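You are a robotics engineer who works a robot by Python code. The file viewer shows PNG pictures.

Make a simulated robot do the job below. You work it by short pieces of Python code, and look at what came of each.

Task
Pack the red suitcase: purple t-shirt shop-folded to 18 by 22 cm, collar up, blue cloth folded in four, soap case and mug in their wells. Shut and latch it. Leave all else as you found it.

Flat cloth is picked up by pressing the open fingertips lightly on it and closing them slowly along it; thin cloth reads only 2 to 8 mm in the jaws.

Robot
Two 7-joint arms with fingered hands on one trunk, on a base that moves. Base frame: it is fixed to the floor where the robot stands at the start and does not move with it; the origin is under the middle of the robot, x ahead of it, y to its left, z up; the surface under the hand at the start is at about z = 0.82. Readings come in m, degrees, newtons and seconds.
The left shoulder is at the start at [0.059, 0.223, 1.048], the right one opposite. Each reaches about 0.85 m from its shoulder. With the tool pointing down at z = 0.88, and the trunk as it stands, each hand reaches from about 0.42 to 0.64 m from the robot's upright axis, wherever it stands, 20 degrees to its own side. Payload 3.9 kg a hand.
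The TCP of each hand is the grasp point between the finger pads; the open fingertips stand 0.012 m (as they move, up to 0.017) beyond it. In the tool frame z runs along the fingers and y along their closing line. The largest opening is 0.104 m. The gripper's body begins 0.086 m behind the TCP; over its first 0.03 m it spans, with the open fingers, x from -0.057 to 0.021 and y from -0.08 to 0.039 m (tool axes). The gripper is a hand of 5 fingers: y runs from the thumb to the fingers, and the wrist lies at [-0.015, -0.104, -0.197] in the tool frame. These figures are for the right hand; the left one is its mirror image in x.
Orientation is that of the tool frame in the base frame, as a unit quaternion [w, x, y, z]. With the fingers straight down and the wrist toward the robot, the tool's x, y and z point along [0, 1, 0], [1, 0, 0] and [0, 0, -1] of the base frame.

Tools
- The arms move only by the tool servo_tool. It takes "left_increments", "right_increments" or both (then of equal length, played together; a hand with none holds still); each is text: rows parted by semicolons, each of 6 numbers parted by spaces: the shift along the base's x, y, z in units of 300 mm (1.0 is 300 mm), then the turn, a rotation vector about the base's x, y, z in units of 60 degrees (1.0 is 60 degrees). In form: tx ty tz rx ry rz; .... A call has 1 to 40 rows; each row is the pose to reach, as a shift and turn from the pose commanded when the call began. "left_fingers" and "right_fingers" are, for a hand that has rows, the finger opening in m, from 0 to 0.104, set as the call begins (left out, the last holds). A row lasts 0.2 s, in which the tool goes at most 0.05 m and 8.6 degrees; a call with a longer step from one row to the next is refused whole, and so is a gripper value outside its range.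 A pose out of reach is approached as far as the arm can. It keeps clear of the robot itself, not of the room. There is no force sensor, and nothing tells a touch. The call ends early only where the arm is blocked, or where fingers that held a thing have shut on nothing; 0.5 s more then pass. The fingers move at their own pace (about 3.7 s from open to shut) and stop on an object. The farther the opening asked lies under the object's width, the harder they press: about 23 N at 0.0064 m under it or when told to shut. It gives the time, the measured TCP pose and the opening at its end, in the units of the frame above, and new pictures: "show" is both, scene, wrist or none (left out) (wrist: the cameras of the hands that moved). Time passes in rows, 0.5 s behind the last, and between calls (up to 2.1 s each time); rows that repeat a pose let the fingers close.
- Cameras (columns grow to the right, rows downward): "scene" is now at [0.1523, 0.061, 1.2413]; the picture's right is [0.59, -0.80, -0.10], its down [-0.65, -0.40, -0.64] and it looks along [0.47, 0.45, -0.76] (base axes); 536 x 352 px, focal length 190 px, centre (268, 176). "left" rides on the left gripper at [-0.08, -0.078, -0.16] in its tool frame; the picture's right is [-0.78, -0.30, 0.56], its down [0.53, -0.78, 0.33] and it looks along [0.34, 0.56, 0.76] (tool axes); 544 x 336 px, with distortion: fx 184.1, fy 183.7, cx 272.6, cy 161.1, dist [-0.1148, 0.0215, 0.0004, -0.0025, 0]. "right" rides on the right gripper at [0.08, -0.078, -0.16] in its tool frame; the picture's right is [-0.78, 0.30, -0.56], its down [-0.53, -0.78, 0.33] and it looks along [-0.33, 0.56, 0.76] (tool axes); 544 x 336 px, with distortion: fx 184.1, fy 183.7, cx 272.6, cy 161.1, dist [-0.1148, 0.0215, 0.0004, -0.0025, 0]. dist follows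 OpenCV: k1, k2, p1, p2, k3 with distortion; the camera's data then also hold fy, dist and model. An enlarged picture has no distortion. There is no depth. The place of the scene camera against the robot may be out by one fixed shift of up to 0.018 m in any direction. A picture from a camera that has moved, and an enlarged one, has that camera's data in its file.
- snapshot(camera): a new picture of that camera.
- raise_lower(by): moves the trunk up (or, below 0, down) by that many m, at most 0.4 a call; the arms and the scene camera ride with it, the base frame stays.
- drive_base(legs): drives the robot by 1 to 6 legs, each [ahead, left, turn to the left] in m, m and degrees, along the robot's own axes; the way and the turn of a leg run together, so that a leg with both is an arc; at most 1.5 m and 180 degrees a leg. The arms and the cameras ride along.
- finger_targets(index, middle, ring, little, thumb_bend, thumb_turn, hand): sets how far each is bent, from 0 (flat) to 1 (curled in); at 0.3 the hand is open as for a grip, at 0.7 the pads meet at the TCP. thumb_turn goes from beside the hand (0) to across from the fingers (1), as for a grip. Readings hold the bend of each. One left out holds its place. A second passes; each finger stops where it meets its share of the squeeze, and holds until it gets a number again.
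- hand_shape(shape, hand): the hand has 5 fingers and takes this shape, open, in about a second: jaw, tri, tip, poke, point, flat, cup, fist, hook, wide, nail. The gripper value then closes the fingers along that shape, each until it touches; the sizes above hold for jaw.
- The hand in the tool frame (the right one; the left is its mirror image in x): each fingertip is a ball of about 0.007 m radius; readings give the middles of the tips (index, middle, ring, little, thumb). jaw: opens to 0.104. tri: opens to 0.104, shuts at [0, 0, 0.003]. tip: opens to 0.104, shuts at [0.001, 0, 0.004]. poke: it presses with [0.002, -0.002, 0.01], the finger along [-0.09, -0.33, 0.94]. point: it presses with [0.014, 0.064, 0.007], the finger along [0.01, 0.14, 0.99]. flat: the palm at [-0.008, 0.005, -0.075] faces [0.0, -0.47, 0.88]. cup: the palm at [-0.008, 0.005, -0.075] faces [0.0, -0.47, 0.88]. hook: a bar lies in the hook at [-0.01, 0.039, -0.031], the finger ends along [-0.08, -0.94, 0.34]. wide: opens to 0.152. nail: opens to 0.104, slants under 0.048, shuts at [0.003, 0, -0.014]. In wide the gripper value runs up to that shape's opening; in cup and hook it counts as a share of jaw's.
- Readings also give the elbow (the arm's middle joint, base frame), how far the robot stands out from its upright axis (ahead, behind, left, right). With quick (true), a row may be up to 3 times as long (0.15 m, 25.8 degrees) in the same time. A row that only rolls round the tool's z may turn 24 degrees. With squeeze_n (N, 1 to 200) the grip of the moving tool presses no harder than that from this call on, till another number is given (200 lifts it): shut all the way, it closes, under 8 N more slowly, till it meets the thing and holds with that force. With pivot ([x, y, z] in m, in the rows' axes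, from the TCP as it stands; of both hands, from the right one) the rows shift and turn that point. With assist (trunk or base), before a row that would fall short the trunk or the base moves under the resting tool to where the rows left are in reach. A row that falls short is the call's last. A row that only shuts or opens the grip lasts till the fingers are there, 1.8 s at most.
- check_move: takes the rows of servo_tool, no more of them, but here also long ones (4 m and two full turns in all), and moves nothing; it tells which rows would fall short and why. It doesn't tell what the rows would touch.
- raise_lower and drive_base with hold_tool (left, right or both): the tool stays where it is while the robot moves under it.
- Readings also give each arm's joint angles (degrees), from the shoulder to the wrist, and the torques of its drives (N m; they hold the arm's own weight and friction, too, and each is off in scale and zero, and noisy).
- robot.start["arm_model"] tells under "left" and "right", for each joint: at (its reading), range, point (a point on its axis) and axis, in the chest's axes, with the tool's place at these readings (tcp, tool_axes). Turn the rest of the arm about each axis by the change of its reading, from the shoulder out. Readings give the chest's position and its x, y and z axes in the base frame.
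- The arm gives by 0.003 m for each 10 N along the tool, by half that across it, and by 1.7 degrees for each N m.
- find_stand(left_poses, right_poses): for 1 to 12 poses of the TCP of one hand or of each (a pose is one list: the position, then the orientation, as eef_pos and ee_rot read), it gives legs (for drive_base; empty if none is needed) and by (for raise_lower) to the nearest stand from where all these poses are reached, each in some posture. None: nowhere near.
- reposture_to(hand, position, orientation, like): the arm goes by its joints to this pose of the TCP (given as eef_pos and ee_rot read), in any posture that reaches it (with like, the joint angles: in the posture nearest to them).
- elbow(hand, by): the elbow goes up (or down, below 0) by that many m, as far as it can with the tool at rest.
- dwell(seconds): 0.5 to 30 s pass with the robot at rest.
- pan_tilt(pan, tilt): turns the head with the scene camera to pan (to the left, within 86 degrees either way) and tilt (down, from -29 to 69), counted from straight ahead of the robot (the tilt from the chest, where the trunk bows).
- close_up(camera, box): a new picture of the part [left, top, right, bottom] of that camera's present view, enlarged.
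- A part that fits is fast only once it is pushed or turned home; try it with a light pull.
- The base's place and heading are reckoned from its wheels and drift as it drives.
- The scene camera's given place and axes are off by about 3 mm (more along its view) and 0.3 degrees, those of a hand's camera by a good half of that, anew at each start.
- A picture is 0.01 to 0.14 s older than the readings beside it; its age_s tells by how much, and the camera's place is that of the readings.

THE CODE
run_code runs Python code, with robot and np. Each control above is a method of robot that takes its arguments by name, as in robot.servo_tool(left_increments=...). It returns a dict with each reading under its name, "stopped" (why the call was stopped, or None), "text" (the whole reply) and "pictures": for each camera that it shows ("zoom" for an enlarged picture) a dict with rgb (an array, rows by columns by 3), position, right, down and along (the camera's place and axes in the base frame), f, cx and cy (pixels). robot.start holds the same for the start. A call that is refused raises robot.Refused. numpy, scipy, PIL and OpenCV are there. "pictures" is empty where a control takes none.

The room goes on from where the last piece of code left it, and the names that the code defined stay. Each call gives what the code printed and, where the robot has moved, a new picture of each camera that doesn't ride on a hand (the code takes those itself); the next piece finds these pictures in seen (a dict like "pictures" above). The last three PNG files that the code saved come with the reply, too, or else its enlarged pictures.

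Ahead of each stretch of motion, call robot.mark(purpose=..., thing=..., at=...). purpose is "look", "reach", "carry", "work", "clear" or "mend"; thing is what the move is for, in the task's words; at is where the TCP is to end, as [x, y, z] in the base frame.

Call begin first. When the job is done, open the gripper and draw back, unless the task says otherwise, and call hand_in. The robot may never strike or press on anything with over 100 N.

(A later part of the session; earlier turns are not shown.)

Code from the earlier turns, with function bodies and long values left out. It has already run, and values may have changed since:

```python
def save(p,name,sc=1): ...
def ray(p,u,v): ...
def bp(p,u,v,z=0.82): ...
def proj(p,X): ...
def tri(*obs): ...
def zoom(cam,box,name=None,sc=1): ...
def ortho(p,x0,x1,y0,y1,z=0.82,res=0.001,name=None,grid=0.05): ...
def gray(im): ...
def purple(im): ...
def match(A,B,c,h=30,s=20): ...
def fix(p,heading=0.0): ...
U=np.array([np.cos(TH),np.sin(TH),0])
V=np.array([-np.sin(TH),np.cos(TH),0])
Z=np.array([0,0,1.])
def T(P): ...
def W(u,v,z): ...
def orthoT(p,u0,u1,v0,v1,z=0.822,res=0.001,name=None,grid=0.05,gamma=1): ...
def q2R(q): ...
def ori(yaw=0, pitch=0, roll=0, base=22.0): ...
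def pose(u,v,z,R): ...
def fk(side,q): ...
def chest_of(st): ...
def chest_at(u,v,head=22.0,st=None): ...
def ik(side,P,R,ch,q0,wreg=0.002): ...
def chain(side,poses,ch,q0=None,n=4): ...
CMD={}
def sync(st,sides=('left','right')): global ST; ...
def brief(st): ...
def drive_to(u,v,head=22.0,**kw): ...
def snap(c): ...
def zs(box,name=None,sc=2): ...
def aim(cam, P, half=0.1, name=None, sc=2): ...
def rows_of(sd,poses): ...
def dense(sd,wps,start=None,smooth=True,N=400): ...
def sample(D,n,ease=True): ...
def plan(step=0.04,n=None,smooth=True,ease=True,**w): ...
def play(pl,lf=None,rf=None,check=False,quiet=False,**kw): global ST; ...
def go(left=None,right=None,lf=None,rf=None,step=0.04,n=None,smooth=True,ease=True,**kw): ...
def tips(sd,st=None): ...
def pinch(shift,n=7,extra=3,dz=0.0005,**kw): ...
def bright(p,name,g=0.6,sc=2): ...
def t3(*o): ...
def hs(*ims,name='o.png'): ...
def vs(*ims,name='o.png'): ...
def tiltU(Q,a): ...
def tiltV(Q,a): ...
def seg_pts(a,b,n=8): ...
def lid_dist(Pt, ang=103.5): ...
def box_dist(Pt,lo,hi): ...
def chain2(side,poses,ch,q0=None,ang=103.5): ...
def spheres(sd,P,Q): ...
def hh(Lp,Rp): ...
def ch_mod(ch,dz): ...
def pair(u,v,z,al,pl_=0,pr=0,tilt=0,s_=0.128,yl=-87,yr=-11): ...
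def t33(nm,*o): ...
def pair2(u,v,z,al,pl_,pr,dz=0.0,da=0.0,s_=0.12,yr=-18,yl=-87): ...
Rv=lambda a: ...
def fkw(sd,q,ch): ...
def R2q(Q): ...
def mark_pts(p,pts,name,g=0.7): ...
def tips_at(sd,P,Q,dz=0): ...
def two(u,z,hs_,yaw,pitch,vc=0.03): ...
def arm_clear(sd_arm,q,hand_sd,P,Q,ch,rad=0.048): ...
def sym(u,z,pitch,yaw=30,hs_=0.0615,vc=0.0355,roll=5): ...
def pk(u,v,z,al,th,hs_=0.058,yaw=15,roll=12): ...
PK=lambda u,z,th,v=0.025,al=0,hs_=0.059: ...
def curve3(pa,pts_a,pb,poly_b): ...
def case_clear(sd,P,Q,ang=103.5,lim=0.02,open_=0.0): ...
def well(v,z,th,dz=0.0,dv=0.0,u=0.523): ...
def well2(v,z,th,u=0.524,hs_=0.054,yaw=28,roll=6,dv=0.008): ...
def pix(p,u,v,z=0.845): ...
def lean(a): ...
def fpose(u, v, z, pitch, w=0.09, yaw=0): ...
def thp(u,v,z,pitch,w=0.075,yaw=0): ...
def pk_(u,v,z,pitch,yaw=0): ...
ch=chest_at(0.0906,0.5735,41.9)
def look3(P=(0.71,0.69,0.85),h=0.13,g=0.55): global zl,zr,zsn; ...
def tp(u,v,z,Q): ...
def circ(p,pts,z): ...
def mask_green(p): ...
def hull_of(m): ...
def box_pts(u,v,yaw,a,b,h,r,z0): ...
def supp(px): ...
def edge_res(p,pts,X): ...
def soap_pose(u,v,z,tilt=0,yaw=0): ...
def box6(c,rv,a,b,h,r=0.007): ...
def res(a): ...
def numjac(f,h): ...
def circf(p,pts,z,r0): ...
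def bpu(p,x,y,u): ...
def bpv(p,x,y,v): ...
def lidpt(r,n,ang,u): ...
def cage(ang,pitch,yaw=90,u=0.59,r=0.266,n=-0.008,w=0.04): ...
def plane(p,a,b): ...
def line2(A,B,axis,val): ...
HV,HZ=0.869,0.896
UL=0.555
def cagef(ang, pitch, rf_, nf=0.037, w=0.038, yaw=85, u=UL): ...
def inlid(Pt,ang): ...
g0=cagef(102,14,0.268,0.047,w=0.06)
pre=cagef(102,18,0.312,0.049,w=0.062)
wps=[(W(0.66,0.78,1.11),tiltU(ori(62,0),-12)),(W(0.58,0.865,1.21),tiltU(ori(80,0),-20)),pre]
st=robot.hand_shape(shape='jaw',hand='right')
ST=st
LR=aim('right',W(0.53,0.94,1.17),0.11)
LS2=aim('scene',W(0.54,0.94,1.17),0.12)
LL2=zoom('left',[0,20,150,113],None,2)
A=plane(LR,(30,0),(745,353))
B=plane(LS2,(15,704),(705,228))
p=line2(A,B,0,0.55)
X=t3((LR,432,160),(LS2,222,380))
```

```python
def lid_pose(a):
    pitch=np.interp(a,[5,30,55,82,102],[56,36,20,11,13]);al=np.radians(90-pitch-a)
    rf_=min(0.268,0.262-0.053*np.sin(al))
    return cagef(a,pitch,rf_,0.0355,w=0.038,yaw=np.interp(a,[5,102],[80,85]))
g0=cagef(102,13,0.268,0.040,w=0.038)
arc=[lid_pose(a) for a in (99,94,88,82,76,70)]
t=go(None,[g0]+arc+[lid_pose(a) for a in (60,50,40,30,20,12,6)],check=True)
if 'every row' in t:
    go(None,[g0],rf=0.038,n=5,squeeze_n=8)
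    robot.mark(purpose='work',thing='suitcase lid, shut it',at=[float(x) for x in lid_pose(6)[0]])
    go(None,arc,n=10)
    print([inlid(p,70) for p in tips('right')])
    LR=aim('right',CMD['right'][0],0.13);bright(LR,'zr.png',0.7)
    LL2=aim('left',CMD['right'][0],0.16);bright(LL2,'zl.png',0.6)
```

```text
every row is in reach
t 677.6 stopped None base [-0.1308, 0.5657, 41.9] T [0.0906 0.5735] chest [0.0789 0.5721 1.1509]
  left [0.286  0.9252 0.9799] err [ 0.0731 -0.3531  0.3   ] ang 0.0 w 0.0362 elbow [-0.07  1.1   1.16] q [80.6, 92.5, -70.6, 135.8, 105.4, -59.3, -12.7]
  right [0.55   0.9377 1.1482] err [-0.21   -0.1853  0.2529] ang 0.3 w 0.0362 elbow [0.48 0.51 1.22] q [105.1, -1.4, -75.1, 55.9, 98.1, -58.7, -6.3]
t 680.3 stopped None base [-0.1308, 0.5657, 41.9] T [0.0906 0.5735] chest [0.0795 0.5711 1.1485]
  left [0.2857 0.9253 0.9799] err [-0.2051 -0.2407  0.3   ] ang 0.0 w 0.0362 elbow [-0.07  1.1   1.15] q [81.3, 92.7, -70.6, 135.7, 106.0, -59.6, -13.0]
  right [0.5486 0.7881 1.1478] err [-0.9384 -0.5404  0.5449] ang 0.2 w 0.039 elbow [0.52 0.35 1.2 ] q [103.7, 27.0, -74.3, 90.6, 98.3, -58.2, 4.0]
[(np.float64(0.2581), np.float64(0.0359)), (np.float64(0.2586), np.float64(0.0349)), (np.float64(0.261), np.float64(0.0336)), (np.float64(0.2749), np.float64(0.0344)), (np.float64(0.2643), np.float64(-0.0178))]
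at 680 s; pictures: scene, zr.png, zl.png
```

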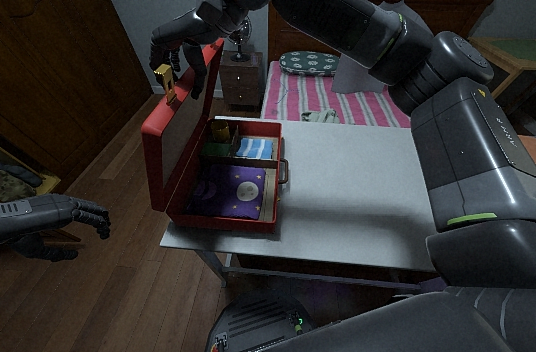

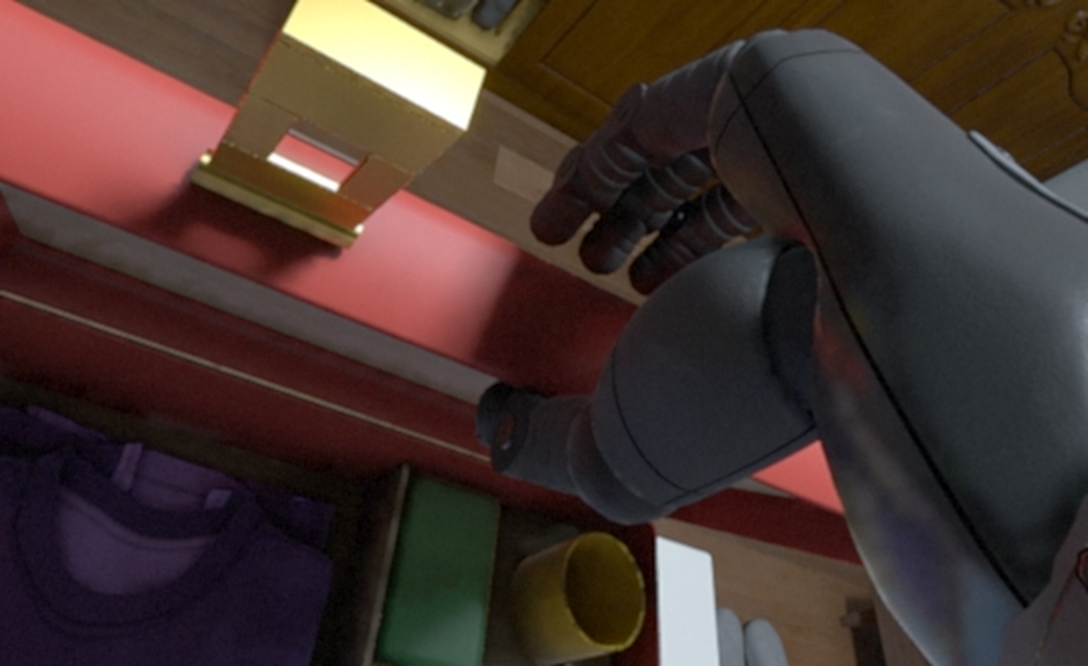

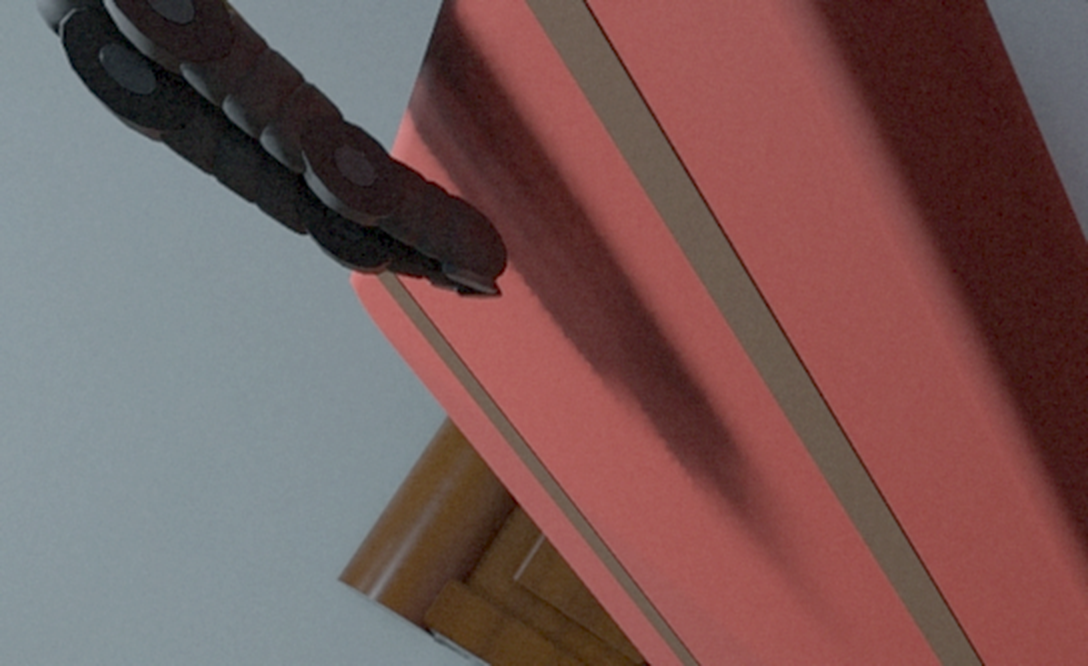

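```python
arc=[lid_pose(a) for a in (62,54,46,38,30,22,14,7)]
go(None,arc,n=17)
print(tips('right'))
LR=aim('right',CMD['right'][0],0.13);bright(LR,'zr.png',0.7)
LS2=aim('scene',W(0.56,0.59,0.92),0.10);bright(LS2,'zs.png',0.6)
LL2=aim('left',W(0.45,0.65,0.91),0.14);bright(LL2,'zl.png',0.6)
```

```text
t 684.2 stopped None base [-0.1308, 0.5656, 41.9] T [0.0906 0.5734] chest [0.0791 0.5687 1.1484]
  left [0.2853 0.9232 0.9807] err [-0.6209 -2.3376  1.1   ] ang 0.2 w 0.0362 elbow [-0.07  1.1   1.15] q [81.3, 92.7, -70.6, 135.7, 106.0, -59.6, -13.0]
  right [0.548  0.6162 0.9431] err [-0.0409 -4.376   1.1749] ang 0.4 w 0.039 elbow [0.36 0.15 0.97] q [22.5, 55.1, -32.8, 110.4, 143.7, -28.6, -78.5]
[[0.5466 0.6346 0.9624]
 [0.5628 0.6333 0.9609]
 [0.5801 0.6297 0.9596]
 [0.5947 0.6175 0.9674]
 [0.5436 0.602  0.9183]]
at 684 s; pictures: scene, zr.png, zs.png, zl.png
```

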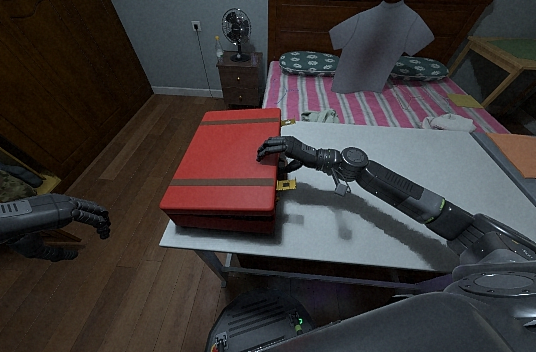

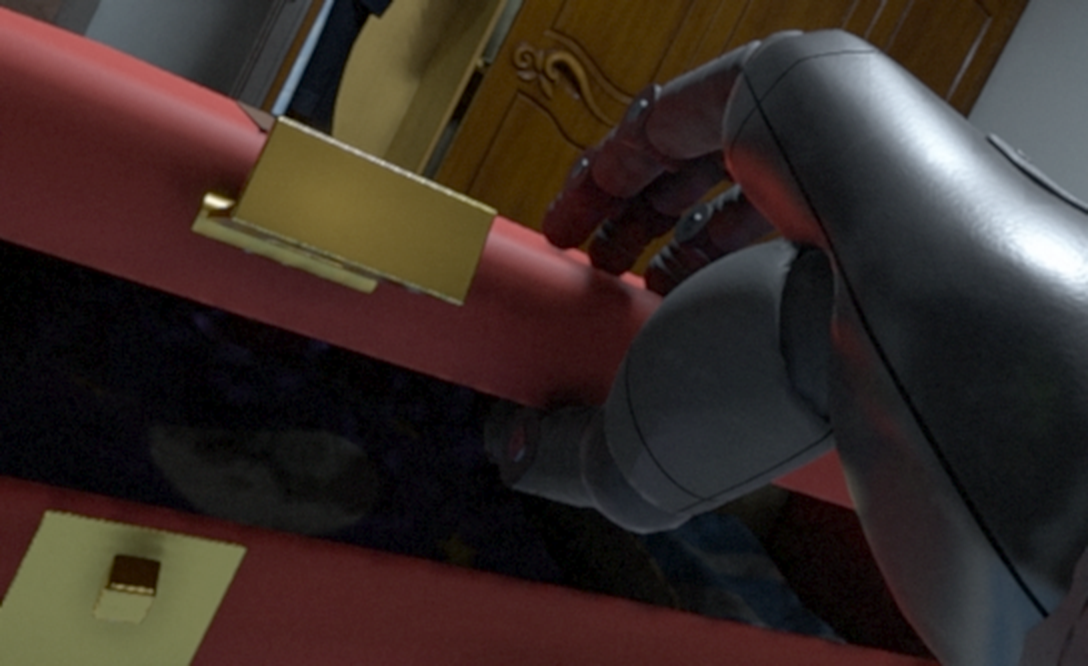

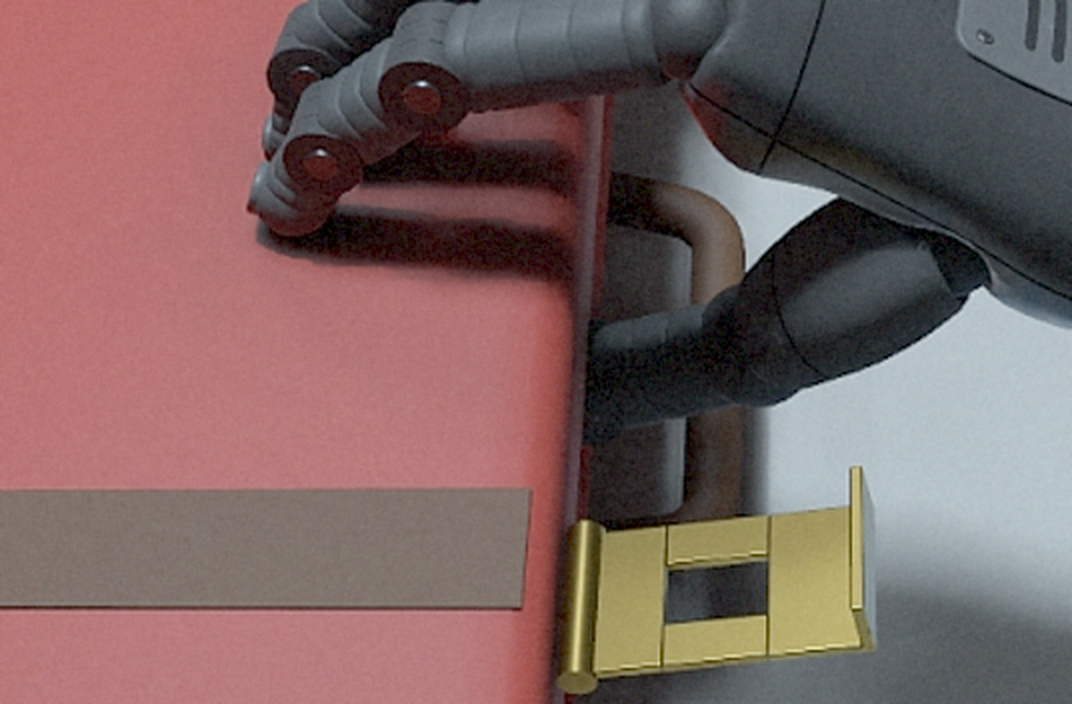

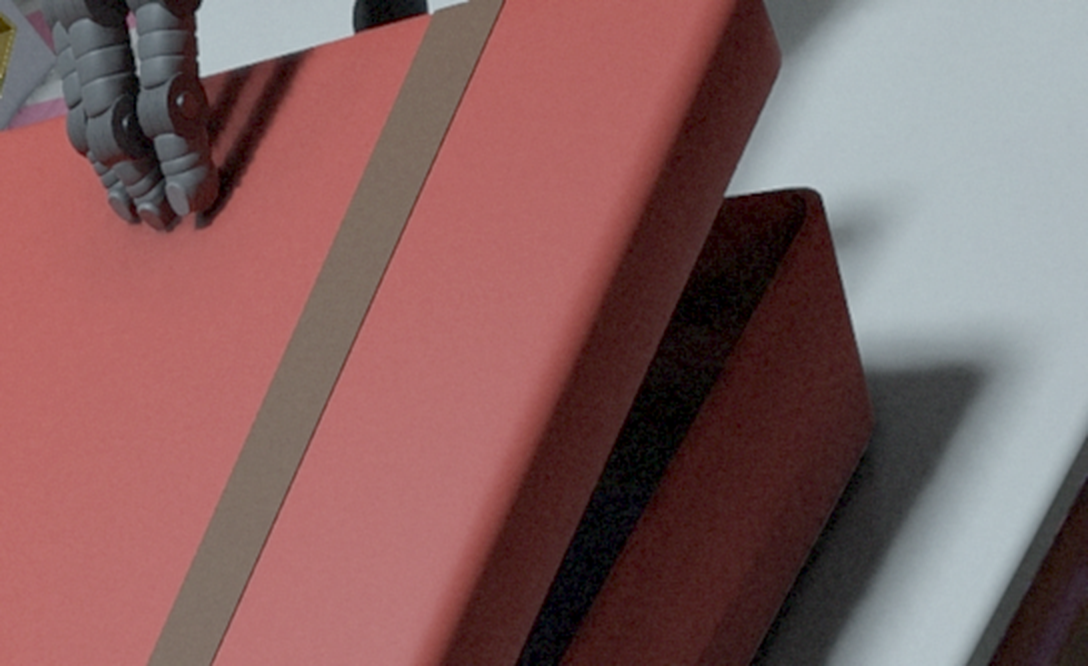

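```python
P,Q=CMD['right']
w1=(P-Z*0.007-V*0.003,Q);w2=(P-Z*0.008-V*0.014,Q);w3=(P-Z*0.012-V*0.026,Q);w4=(P-Z*0.008-V*0.045,Q)
robot.mark(purpose='work',thing='suitcase lid, let it down',at=[float(x) for x in w4[0]])
go(None,[w1,w2,w3,w4],rf=0.044,n=10)
print(tips('right'))
LR=aim('right',W(0.48,0.575,0.90),0.08);bright(LR,'zr.png',0.7)
LS2=aim('scene',W(0.49,0.57,0.91),0.08);bright(LS2,'zs.png',0.6)
LL2=aim('left',W(0.45,0.65,0.91),0.16);bright(LL2,'zl.png',0.6)
```

```text
t 687.4 stopped None base [-0.1308, 0.5657, 41.9] T [0.0906 0.5735] chest [0.0789 0.5694 1.1485]
  left [0.2851 0.9239 0.9805] err [-0.8045 -1.7242  0.9   ] ang 0.2 w 0.0362 elbow [-0.07  1.1   1.15] q [81.3, 92.7, -70.6, 135.7, 106.0, -59.6, -13.0]
  right [0.5474 0.5752 0.9345] err [-0.6285 -0.3386  0.5749] ang 0.2 w 0.0435 elbow [0.33 0.14 0.96] q [11.4, 54.6, -19.2, 109.5, 140.9, -37.1, -77.1]
[[0.546  0.5952 0.9559]
 [0.5634 0.5943 0.9537]
 [0.58   0.5887 0.9553]
 [0.5953 0.5776 0.9604]
 [0.5416 0.5606 0.9091]]
at 687 s; pictures: scene, zr.png, zs.png, zl.png
```

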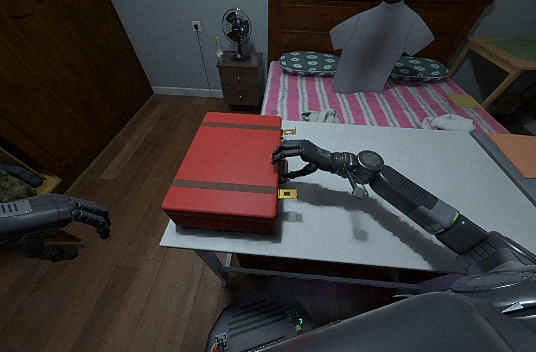

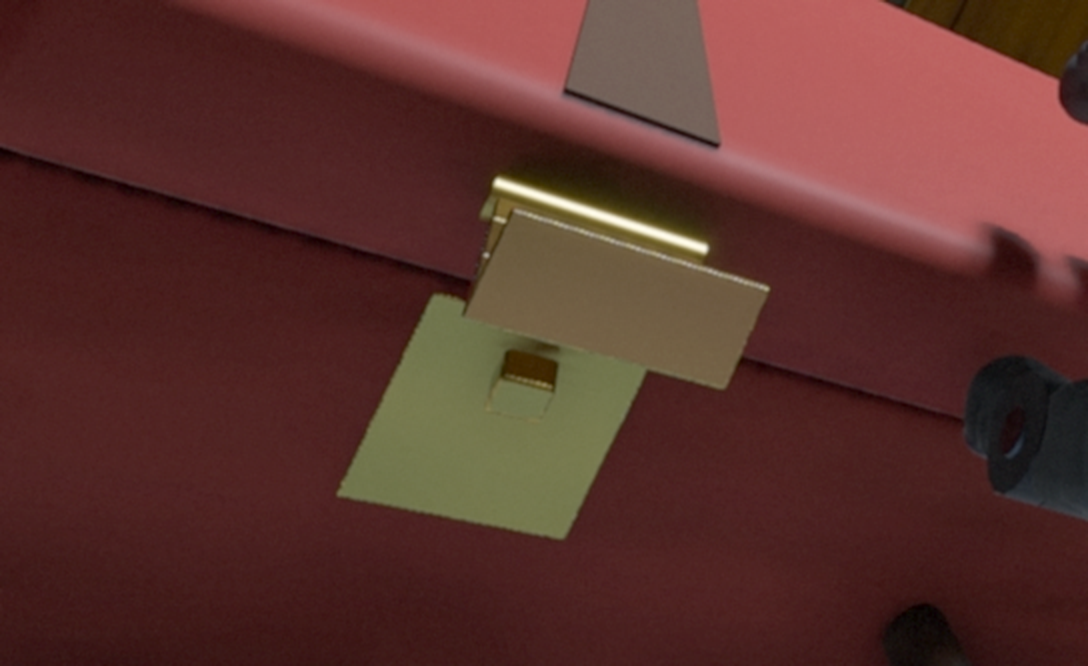

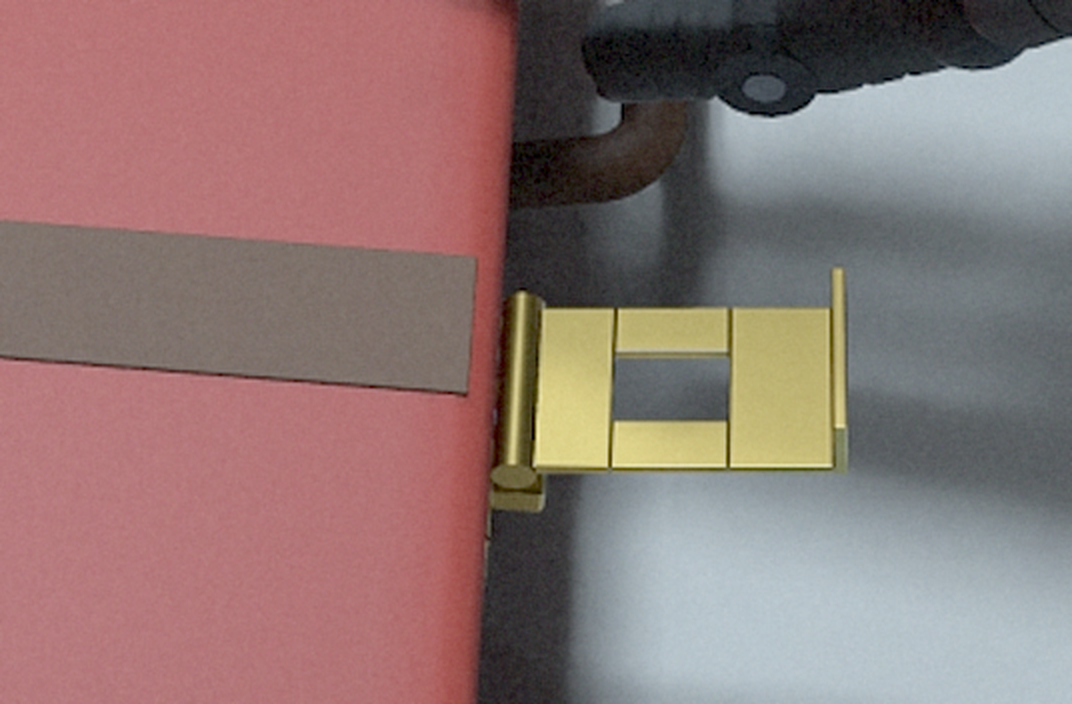

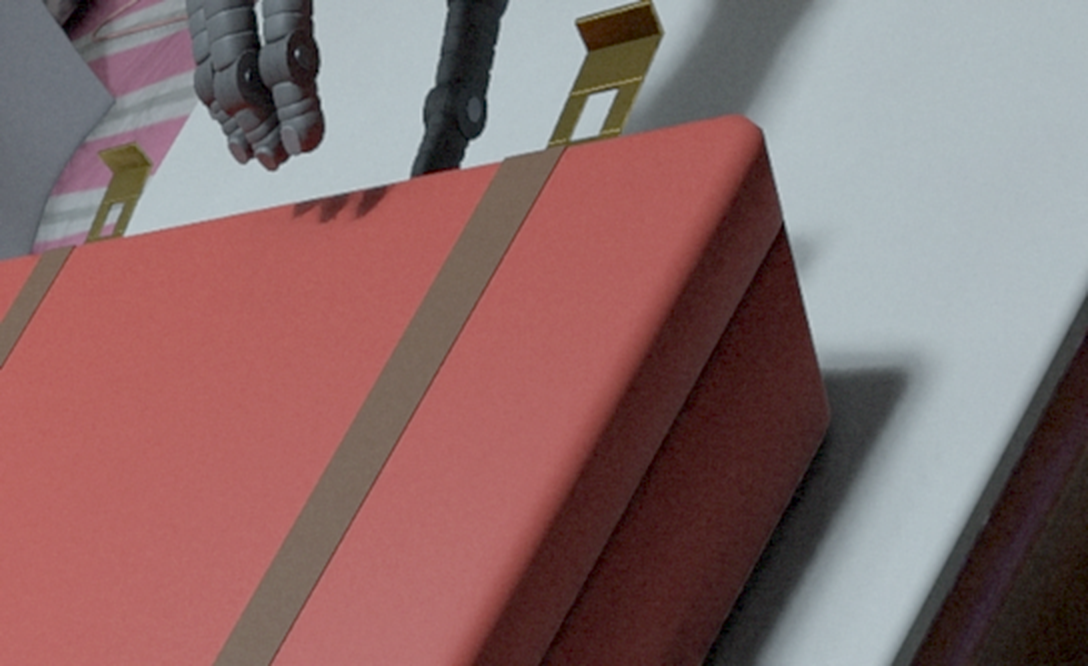

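```python
print('lip tip near');t3((LR,515,210),(LL2,650,0));t3((LR,515,210),(LS2,840,428))
print('lip tip far side');t3((LR,769,288),(LL2,576,19));t3((LR,769,288),(LS2,838,268))
print('lip base near');t3((LR,465,315),(LL2,663,34));t3((LR,465,315),(LS2,845,470))
print('pivot');t3((LR,489,200),(LS2,513,475))
print('band corners');t3((LR,566,90),(LL2,565,146));t3((LR,719,143),(LL2,504,158));t3((LR,566,90),(LS2,467,393))
for v in (0.5845,): print('plate',[bpv(LR,x,y,v).round(4) for x,y in [(433,294),(338,496),(564,539),(506,349),(558,362),(200,198),(900,403)]])
print('stud',[bpv(LR,x,y,0.5765).round(4) for x,y in [(499,377),(556,388),(487,409),(543,418)]])
FR=snap('right');bright(FR,'prw.png',0.7)
FS=aim('scene',W(0.745,0.565,0.915),0.07);bright(FS,'zs.png',0.6)
FL=aim('left',W(0.745,0.555,0.92),0.07);bright(FL,'zl.png',0.6)
```

```text
lip tip near
[0.463  0.5333 0.9274] [0.0003 0.0003]
[0.465  0.5287 0.9308] [0.0024 0.0024]
lip tip far side
[0.491  0.5326 0.9275] [0.0007 0.0007]
[0.4923 0.5293 0.9307] [0.0023 0.0023]
lip base near
[0.4632 0.5313 0.916 ] [0. 0.]
[0.465  0.5265 0.92  ] [0.0025 0.0025]
pivot
[0.4637 0.573  0.9134] [0.0023 0.0023]
band corners
[0.4649 0.5859 0.9262] [0.0004 0.0004]
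[0.4883 0.586  0.9263] [0.0006 0.0006]
[0.4667 0.5807 0.9292] [0.0022 0.0022]
plate [array([0.4608, 0.5845, 0.8913]), array([0.4611, 0.5845, 0.8572]), array([0.494 , 0.5845, 0.8574]), array([0.4733, 0.5845, 0.8859]), array([0.4811, 0.5845, 0.886 ]), array([0.4296, 0.5845, 0.8957]), array([0.5363, 0.5845, 0.8946])]
stud [array([0.4734, 0.5765, 0.8857]), array([0.4813, 0.5765, 0.8862]), array([0.4738, 0.5765, 0.8805]), array([0.4815, 0.5765, 0.8811])]
at 687 s; pictures: prw.png, zs.png, zl.png
```

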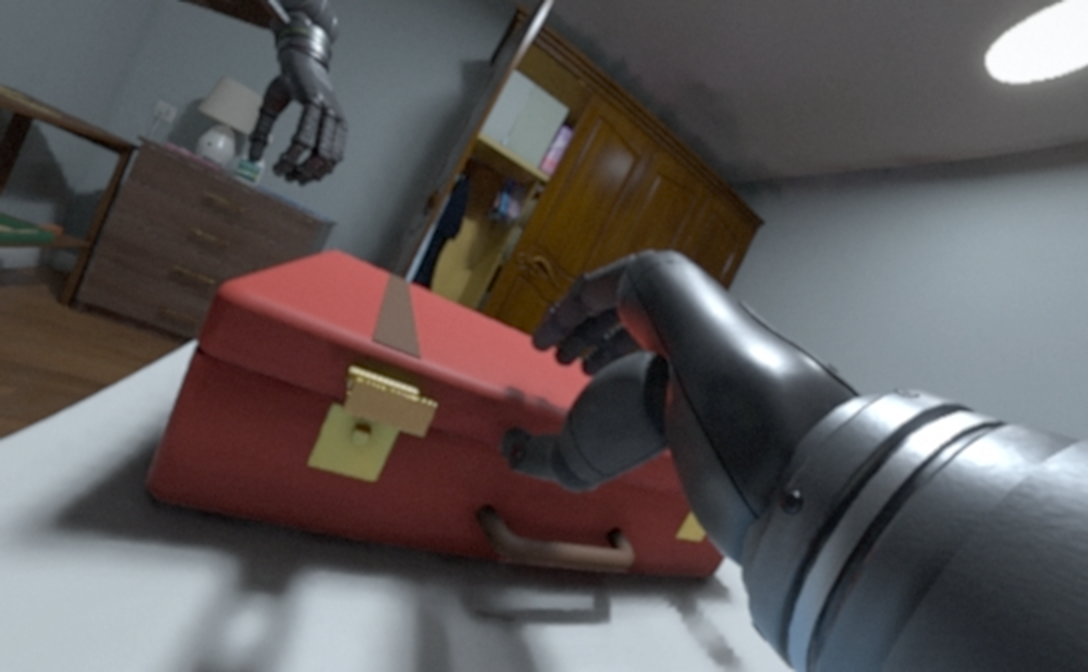

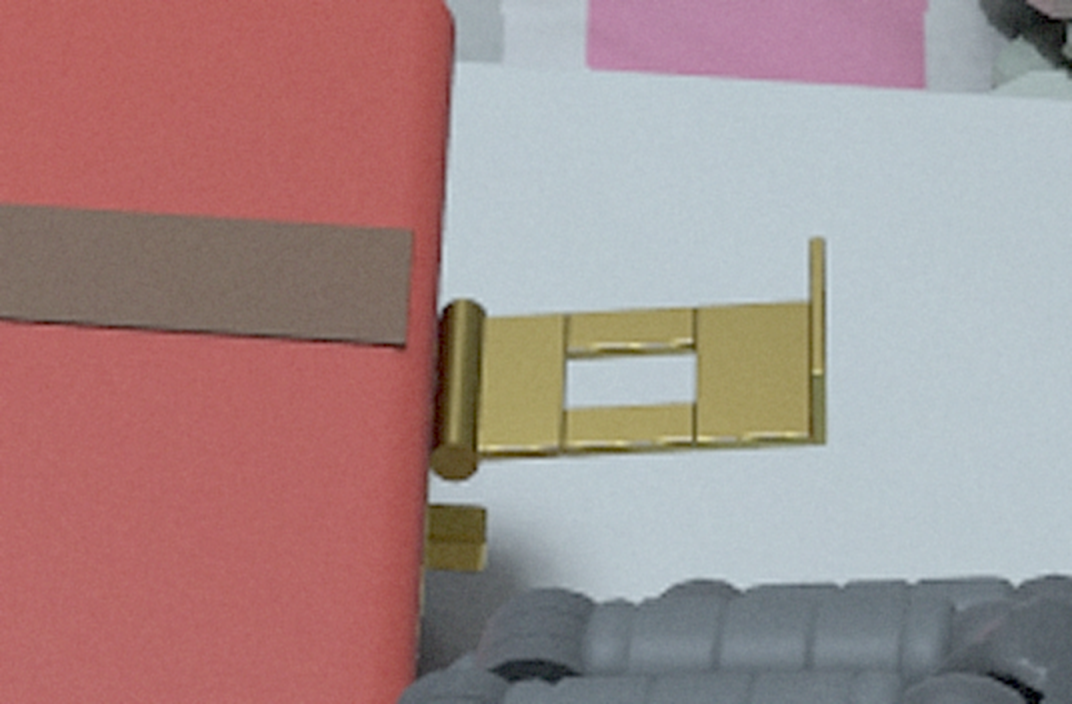

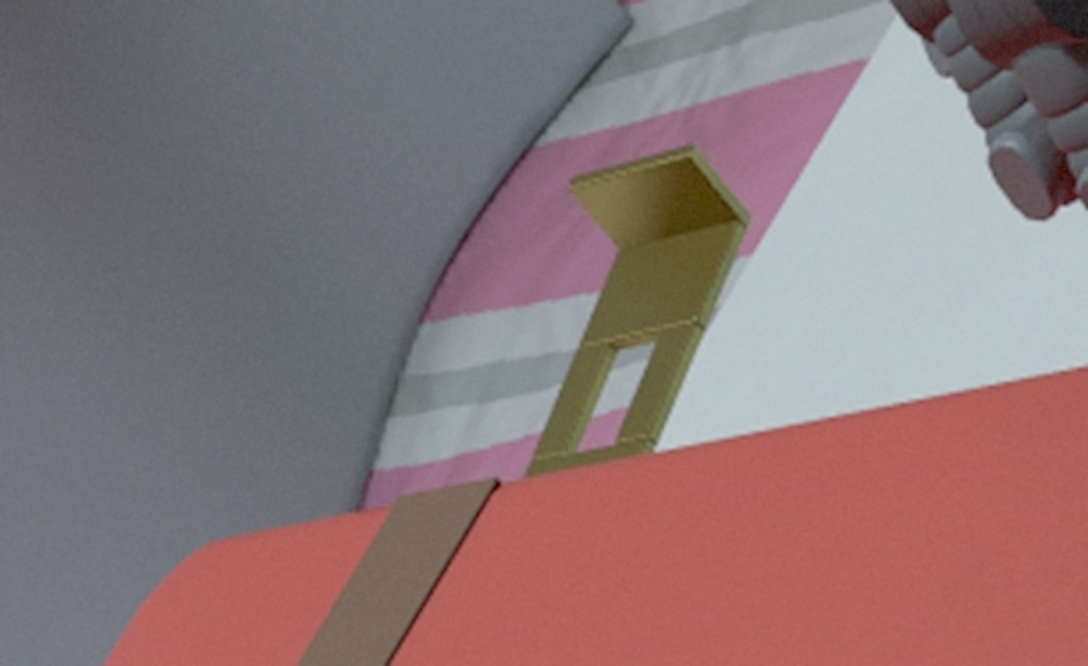

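```python
print('far lip',T(bp(FL,692/2,146/2,0.9274)),T(bp(FL,570/2,184/2,0.9274)),'band',T(bp(FL,498/2,480/2,0.9262)))
t3((FL,692,146),(FS,817,375));t3((FL,570,184),(FS,817,238));t3((FL,498,480),(FS,405,345))
t3((LL2,650,0),(LS2,840,428));t3((LL2,565,146),(LS2,467,393))
PV,PZ=0.5785,0.909
WH=0.09
def hasp_pose(u,phi,rho,h,pitch,yaw=82,pv=PV):
    a=np.radians(phi);Q=tiltU(ori(yaw,0),-pitch)
    X=W(u,pv-rho*np.sin(a)-h*np.cos(a),PZ-rho*np.cos(a)+h*np.sin(a))
    return (X-Q.apply([0,-(WH/2+0.008),0.002]),Q)
def sweep(u,yaw=82,pv=PV):
    return [hasp_pose(u,p,np.interp(p,[0,40,99],[0.0365,0.035,0.033]),0.0092,np.interp(p,[0,50,99],[50,36,22]),yaw,pv) for p in (99,85,70,55,40,25,12,0)]
sw=sweep(0.477)
for P,Q in sw: print(T(P).round(3),'fingers',T(P+Q.apply([-0.011,WH/2+0.007,0.004])).round(3))
above=hasp_pose(0.477,99,0.033,0.022,24)
P,Q=CMD['right']
wps=[(P+Z*0.022-V*0.006-U*0.005,tiltU(Q,6)),((P+above[0])/2+Z*0.022,tiltU(ori(81,0),-38)),above]
print([T(p).round(3) for p,q in wps])
t=go(None,wps+sw,check=True)
chain2('right',[above,sw[-1]],ch,ang=0.1)
```

```text
far lip [0.7203 0.5355 0.9274] [0.7476 0.5366 0.9274] band [0.7206 0.5891 0.9262]
[0.7307 0.5296 0.9246] [0.0016 0.0016]
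[0.7603 0.5295 0.9239] [0.0015 0.0015]
[0.7344 0.5821 0.922 ] [0.0015 0.0015]
[0.4694 0.5276 0.9245] [0.0022 0.0022]
[0.4715 0.5803 0.9226] [0.0019 0.0019]
[0.484 0.595 0.945] fingers [0.503 0.643 0.96 ]
[0.484 0.591 0.94 ] fingers [0.503 0.637 0.958]
[0.484 0.588 0.934] fingers [0.503 0.633 0.956]
[0.484 0.587 0.928] fingers [0.503 0.63  0.953]
[0.484 0.589 0.923] fingers [0.503 0.63  0.951]
[0.484 0.592 0.918] fingers [0.503 0.631 0.949]
[0.484 0.597 0.915] fingers [0.503 0.634 0.949]
[0.484 0.602 0.914] fingers [0.503 0.637 0.95 ]
[array([0.543, 0.57 , 0.956]), array([0.516, 0.586, 0.968]), array([0.484, 0.596, 0.959])]
every row is in reach
right [0.484 0.596 0.959] q [ 30.  56. -26. 131.  83. -54. -10.] err 0.000 0.0 elbow [0.38 0.16 0.98] lid 0.23 case 0.25 table 0.16
right [0.484 0.602 0.914] q [ -0.  36.  -4. 121. 104. -48. -55.] err 0.000 0.0 elbow [0.26 0.2  0.88] lid 0.20 case 0.20 table 0.08
at 687 s; pictures: scene
```

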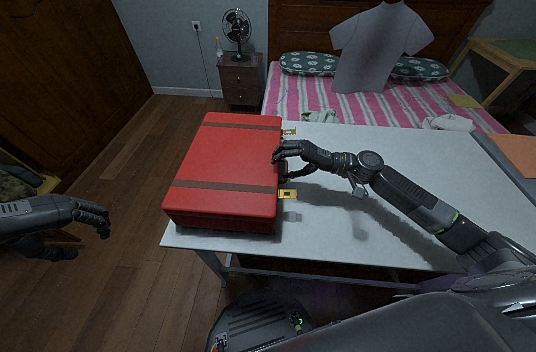

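```python
robot.mark(purpose='reach',thing='near latch of the suitcase',at=[float(x) for x in above[0]])
go(None,wps,rf=WH,n=9,squeeze_n=200)
print(tips('right'))
def lookh(u):
    global LR,LS2,LL2
    LR=aim('right',W(u,0.565,0.90),0.07);bright(LR,'zr.png',0.7)
    LS2=aim('scene',W(u+0.004,0.56,0.91),0.07);bright(LS2,'zs.png',0.6)
    LL2=aim('left',W(u,0.56,0.92),0.08);bright(LL2,'zl.png',0.6)
lookh(0.477)
```

```text
t 689.6 stopped None base [-0.1308, 0.5656, 41.9] T [0.0906 0.5734] chest [0.0791 0.5698 1.1478]
  left [0.2852 0.924  0.9805] err [-0.7295 -1.5388  0.9   ] ang 0.2 w 0.0362 elbow [-0.07  1.1   1.15] q [81.4, 92.7, -70.5, 135.8, 106.1, -59.7, -12.9]
  right [0.4843 0.5964 0.959 ] err [-0.0924 -0.0685 -0.0658] ang 0.2 w 0.0915 elbow [0.4  0.13 1.06] q [51.5, 68.7, -53.3, 131.1, 87.7, -36.4, -8.2]
[[0.4853 0.6466 0.9771]
 [0.5024 0.6423 0.9752]
 [0.5193 0.6408 0.9791]
 [0.5341 0.6314 0.9926]
 [0.4769 0.5505 0.9346]]
at 690 s; pictures: scene, zr.png, zs.png, zl.png
```

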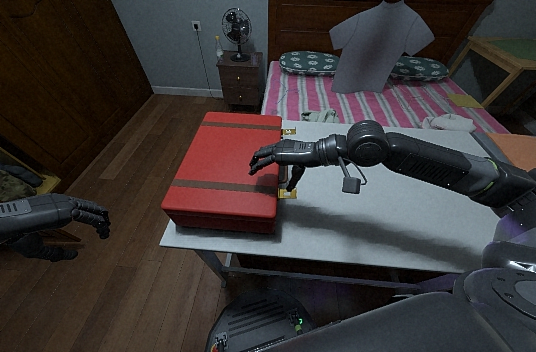

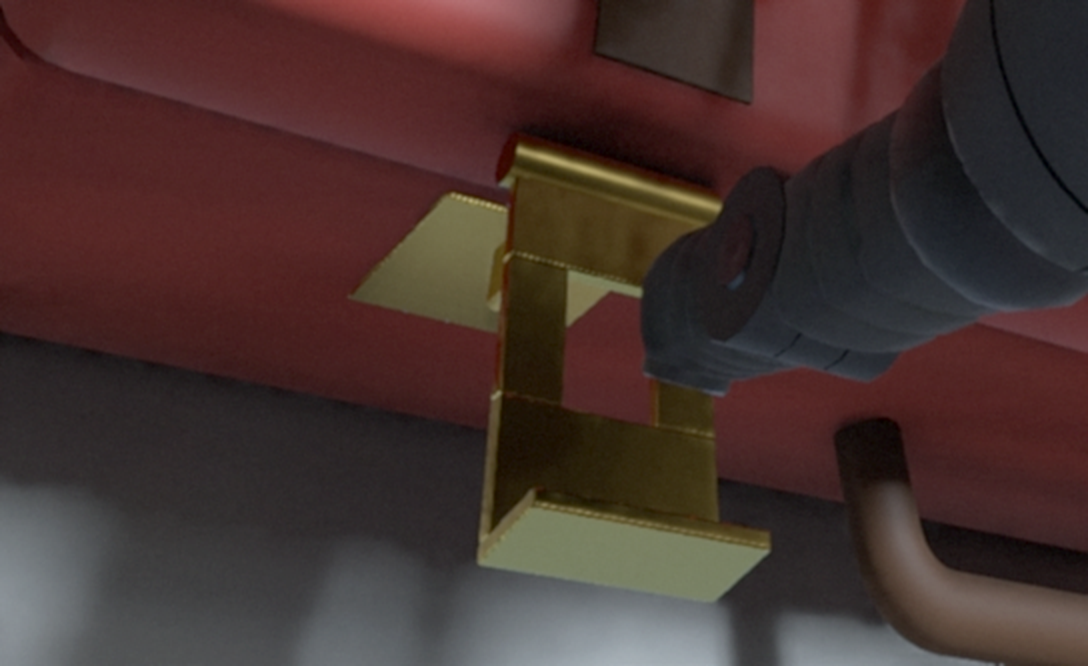

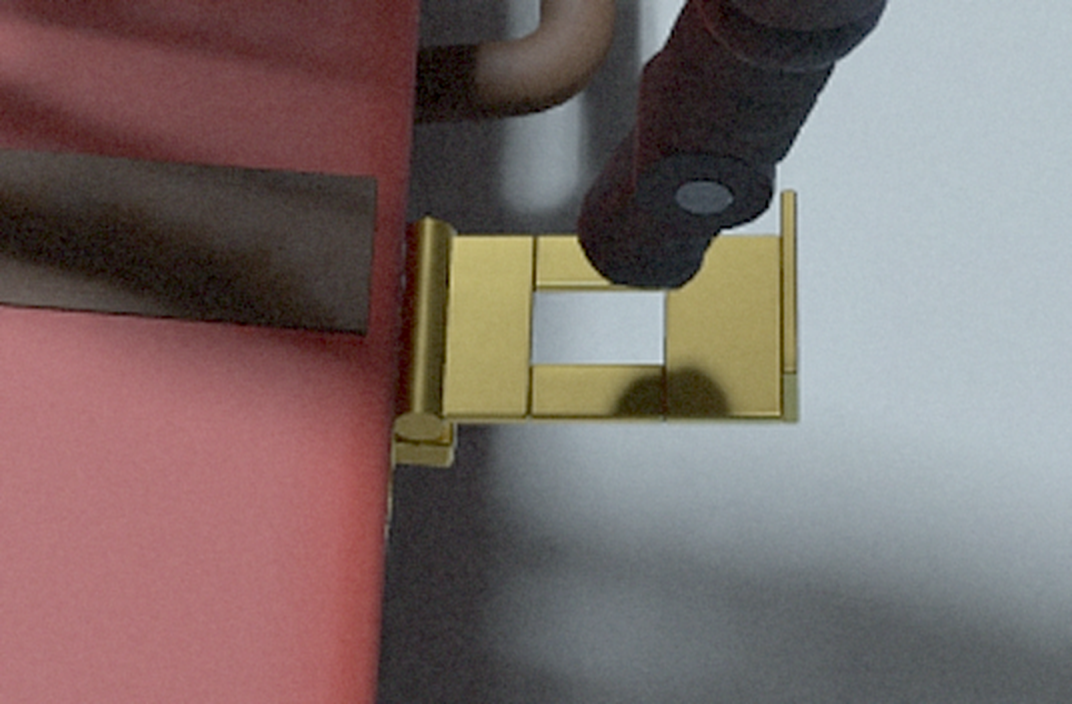

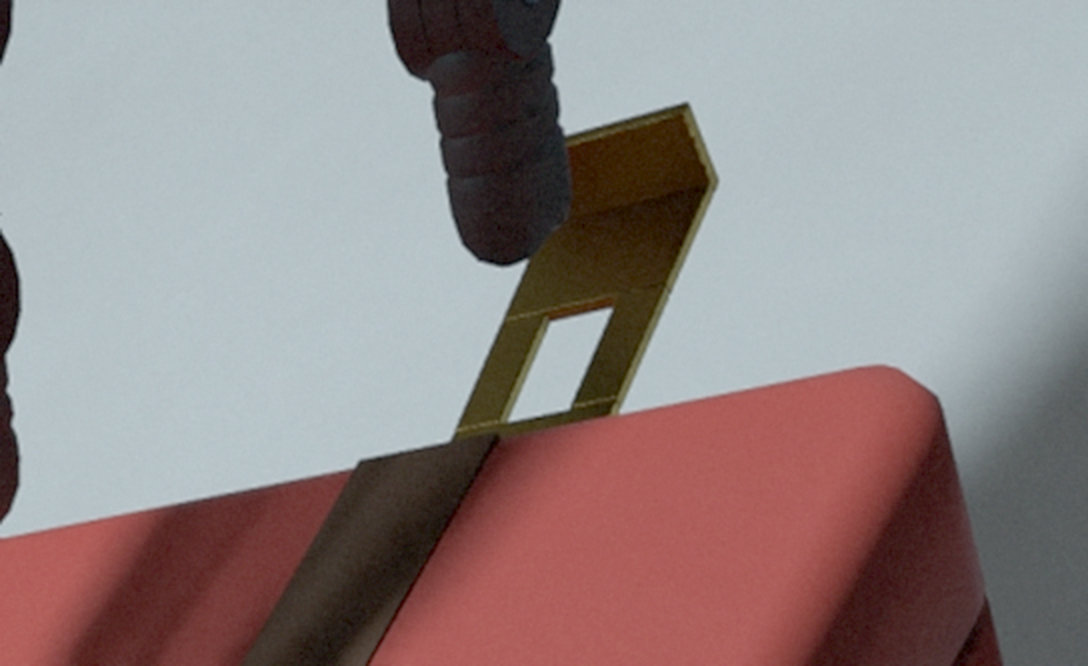

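```python
robot.mark(purpose='work',thing='near latch of the suitcase',at=[float(x) for x in sw[-1][0]])
tq0=np.array(ST['right_joint torques'])
go(None,sw,n=13)
print(tips('right'),ST['right_joint torques'],ST['right_bend'])
lookh(0.477)
LL2=aim('right',W(0.477,0.575,0.885),0.045);bright(LL2,'zl.png',0.6)
```

```text
t 692.7 stopped None base [-0.1308, 0.5656, 41.9] T [0.0906 0.5734] chest [0.0786 0.5689 1.1473]
  left [0.2848 0.9232 0.981 ] err [-1.1594 -2.3358  1.4   ] ang 0.3 w 0.0362 elbow [-0.07  1.1   1.15] q [81.4, 92.8, -70.4, 135.8, 106.2, -59.8, -12.9]
  right [0.4842 0.5995 0.9151] err [-0.1561 -2.0459  1.1092] ang 0.2 w 0.0896 elbow [0.33 0.12 0.98] q [10.0, 60.1, -28.7, 121.2, 137.7, -24.3, -78.4]
[[0.485  0.6368 0.9532]
 [0.5022 0.6338 0.9497]
 [0.5191 0.6308 0.9526]
 [0.5338 0.6164 0.9607]
 [0.477  0.5687 0.8731]] [9.02, 7.79, 3.83, 3.09, 0.1, 0.17, -0.25] [0.35, 0.36, 0.35, 0.36, 0.36, 0.98]
at 693 s; pictures: scene, zr.png, zs.png, zl.png
```

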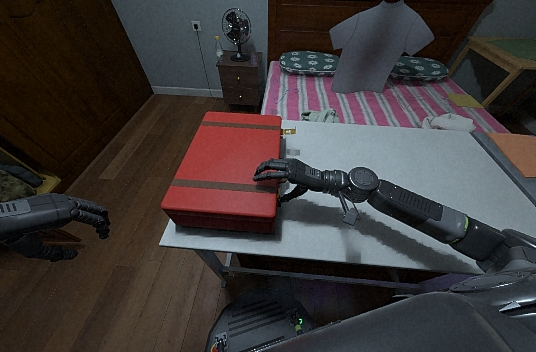

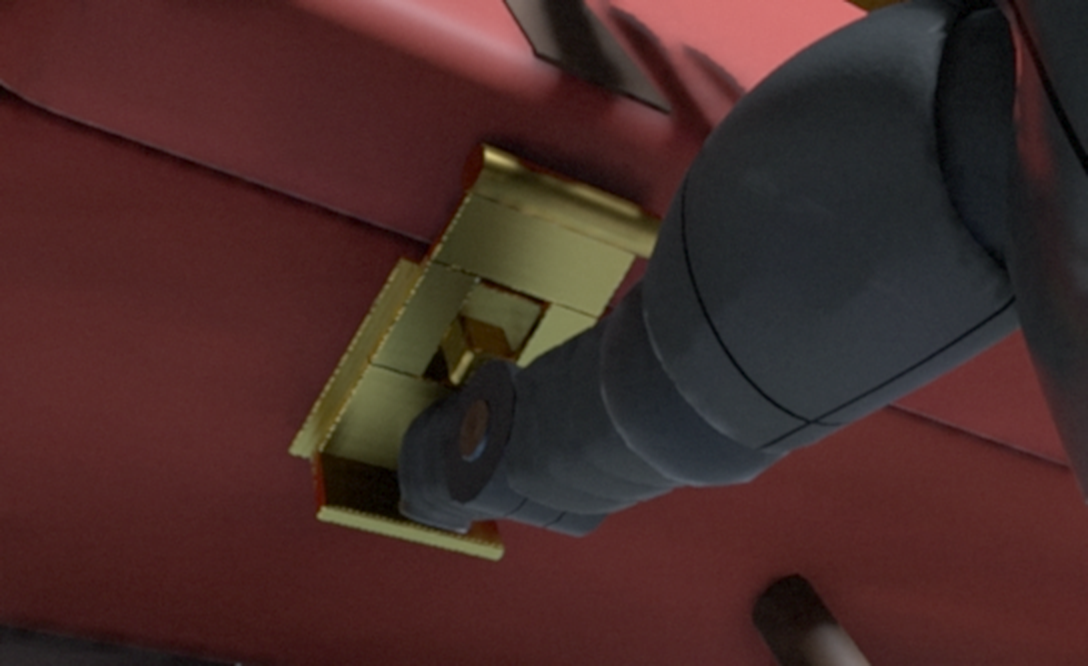

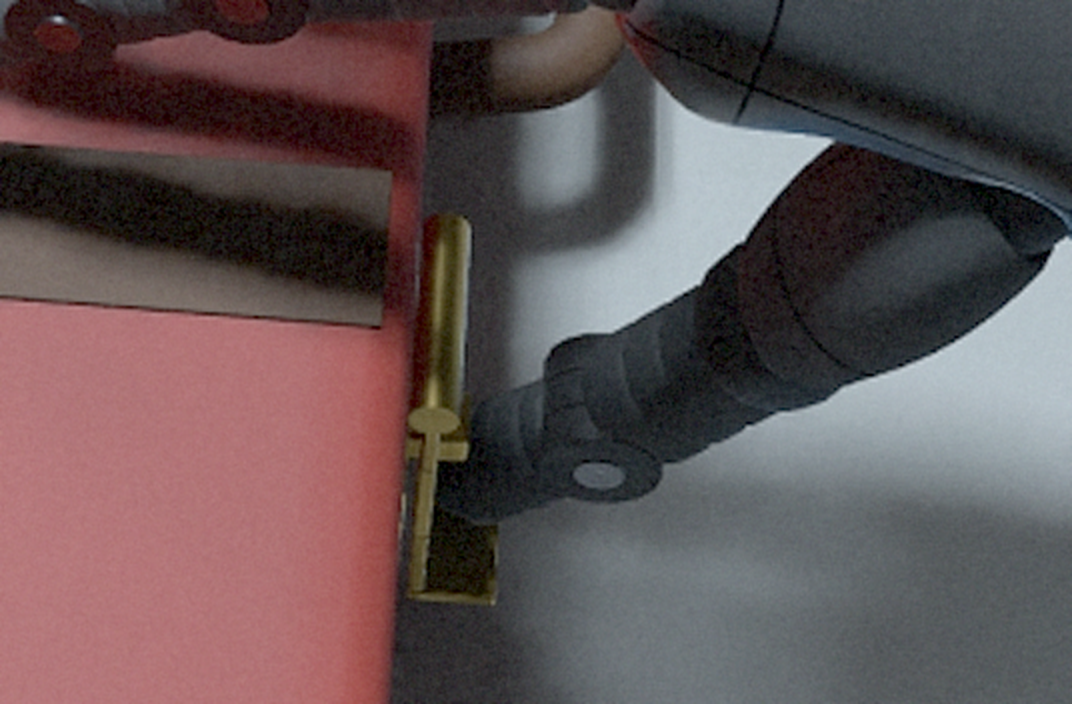

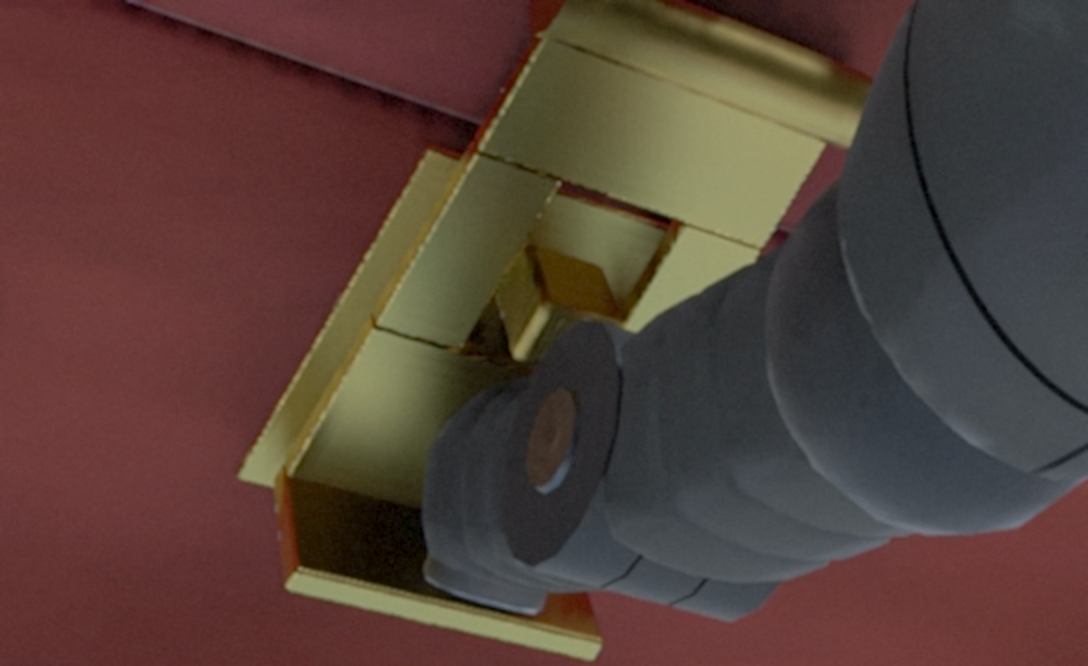

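```python
P,Q=CMD['right']
play({'right':[(P+V*0.002,Q)]*2},quiet=True);print(tips('right')[4],ST['right_joint torques'])
N1=aim('scene',W(0.481,0.57,0.89),0.05);bright(N1,'n1.png',0.6)
UF=0.739;PVF=PV+0.001
aboveF=hasp_pose(UF,99,0.033,0.022,24,pv=PVF);swF=sweep(UF,pv=PVF)
wps=[(P-V*0.016+Z*0.008,Q),(P-V*0.028+Z*0.04+U*0.015,tiltU(Q,6)),(W(0.62,0.585,0.978),tiltU(ori(82,0),-34)),(aboveF[0]+Z*0.014-U*0.02,aboveF[1]),aboveF]
robot.mark(purpose='reach',thing='far latch of the suitcase',at=[float(x) for x in aboveF[0]])
t=go(None,wps+swF,check=True)
if 'every row' in t:
    go(None,wps,n=14)
    N2=aim('scene',W(0.481,0.57,0.89),0.05);bright(N2,'n2.png',0.6)
    LR=aim('right',W(UF,0.565,0.90),0.07);bright(LR,'zr.png',0.7)
    LL2=aim('left',W(UF,0.56,0.92),0.08)
    print(tips('right'))
```

```text
[0.4766 0.5689 0.8736] [8.27, 6.99, 3.5, 2.99, 0.09, 0.12, -0.33]
every row is in reach
t 697.3 stopped None base [-0.1308, 0.5657, 41.9] T [0.0906 0.5735] chest [0.0802 0.5702 1.1476]
  left [0.2861 0.9244 0.9801] err [ 0.1817 -1.1519  0.5   ] ang 0.2 w 0.0362 elbow [-0.07  1.1   1.15] q [81.4, 92.7, -70.5, 135.8, 106.1, -59.8, -12.9]
  right [0.746  0.5973 0.9598] err [-0.4246 -0.2299  0.7342] ang 0.3 w 0.0922 elbow [0.49 0.27 1.05] q [68.4, 40.7, -49.8, 64.2, 111.5, -62.9, -54.0]
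[[0.7471 0.6474 0.9779]
 [0.7642 0.6431 0.976 ]
 [0.7811 0.6416 0.9798]
 [0.7959 0.6321 0.9933]
 [0.7378 0.5502 0.9352]]
at 697 s; pictures: scene, n1.png, n2.png, zr.png
```

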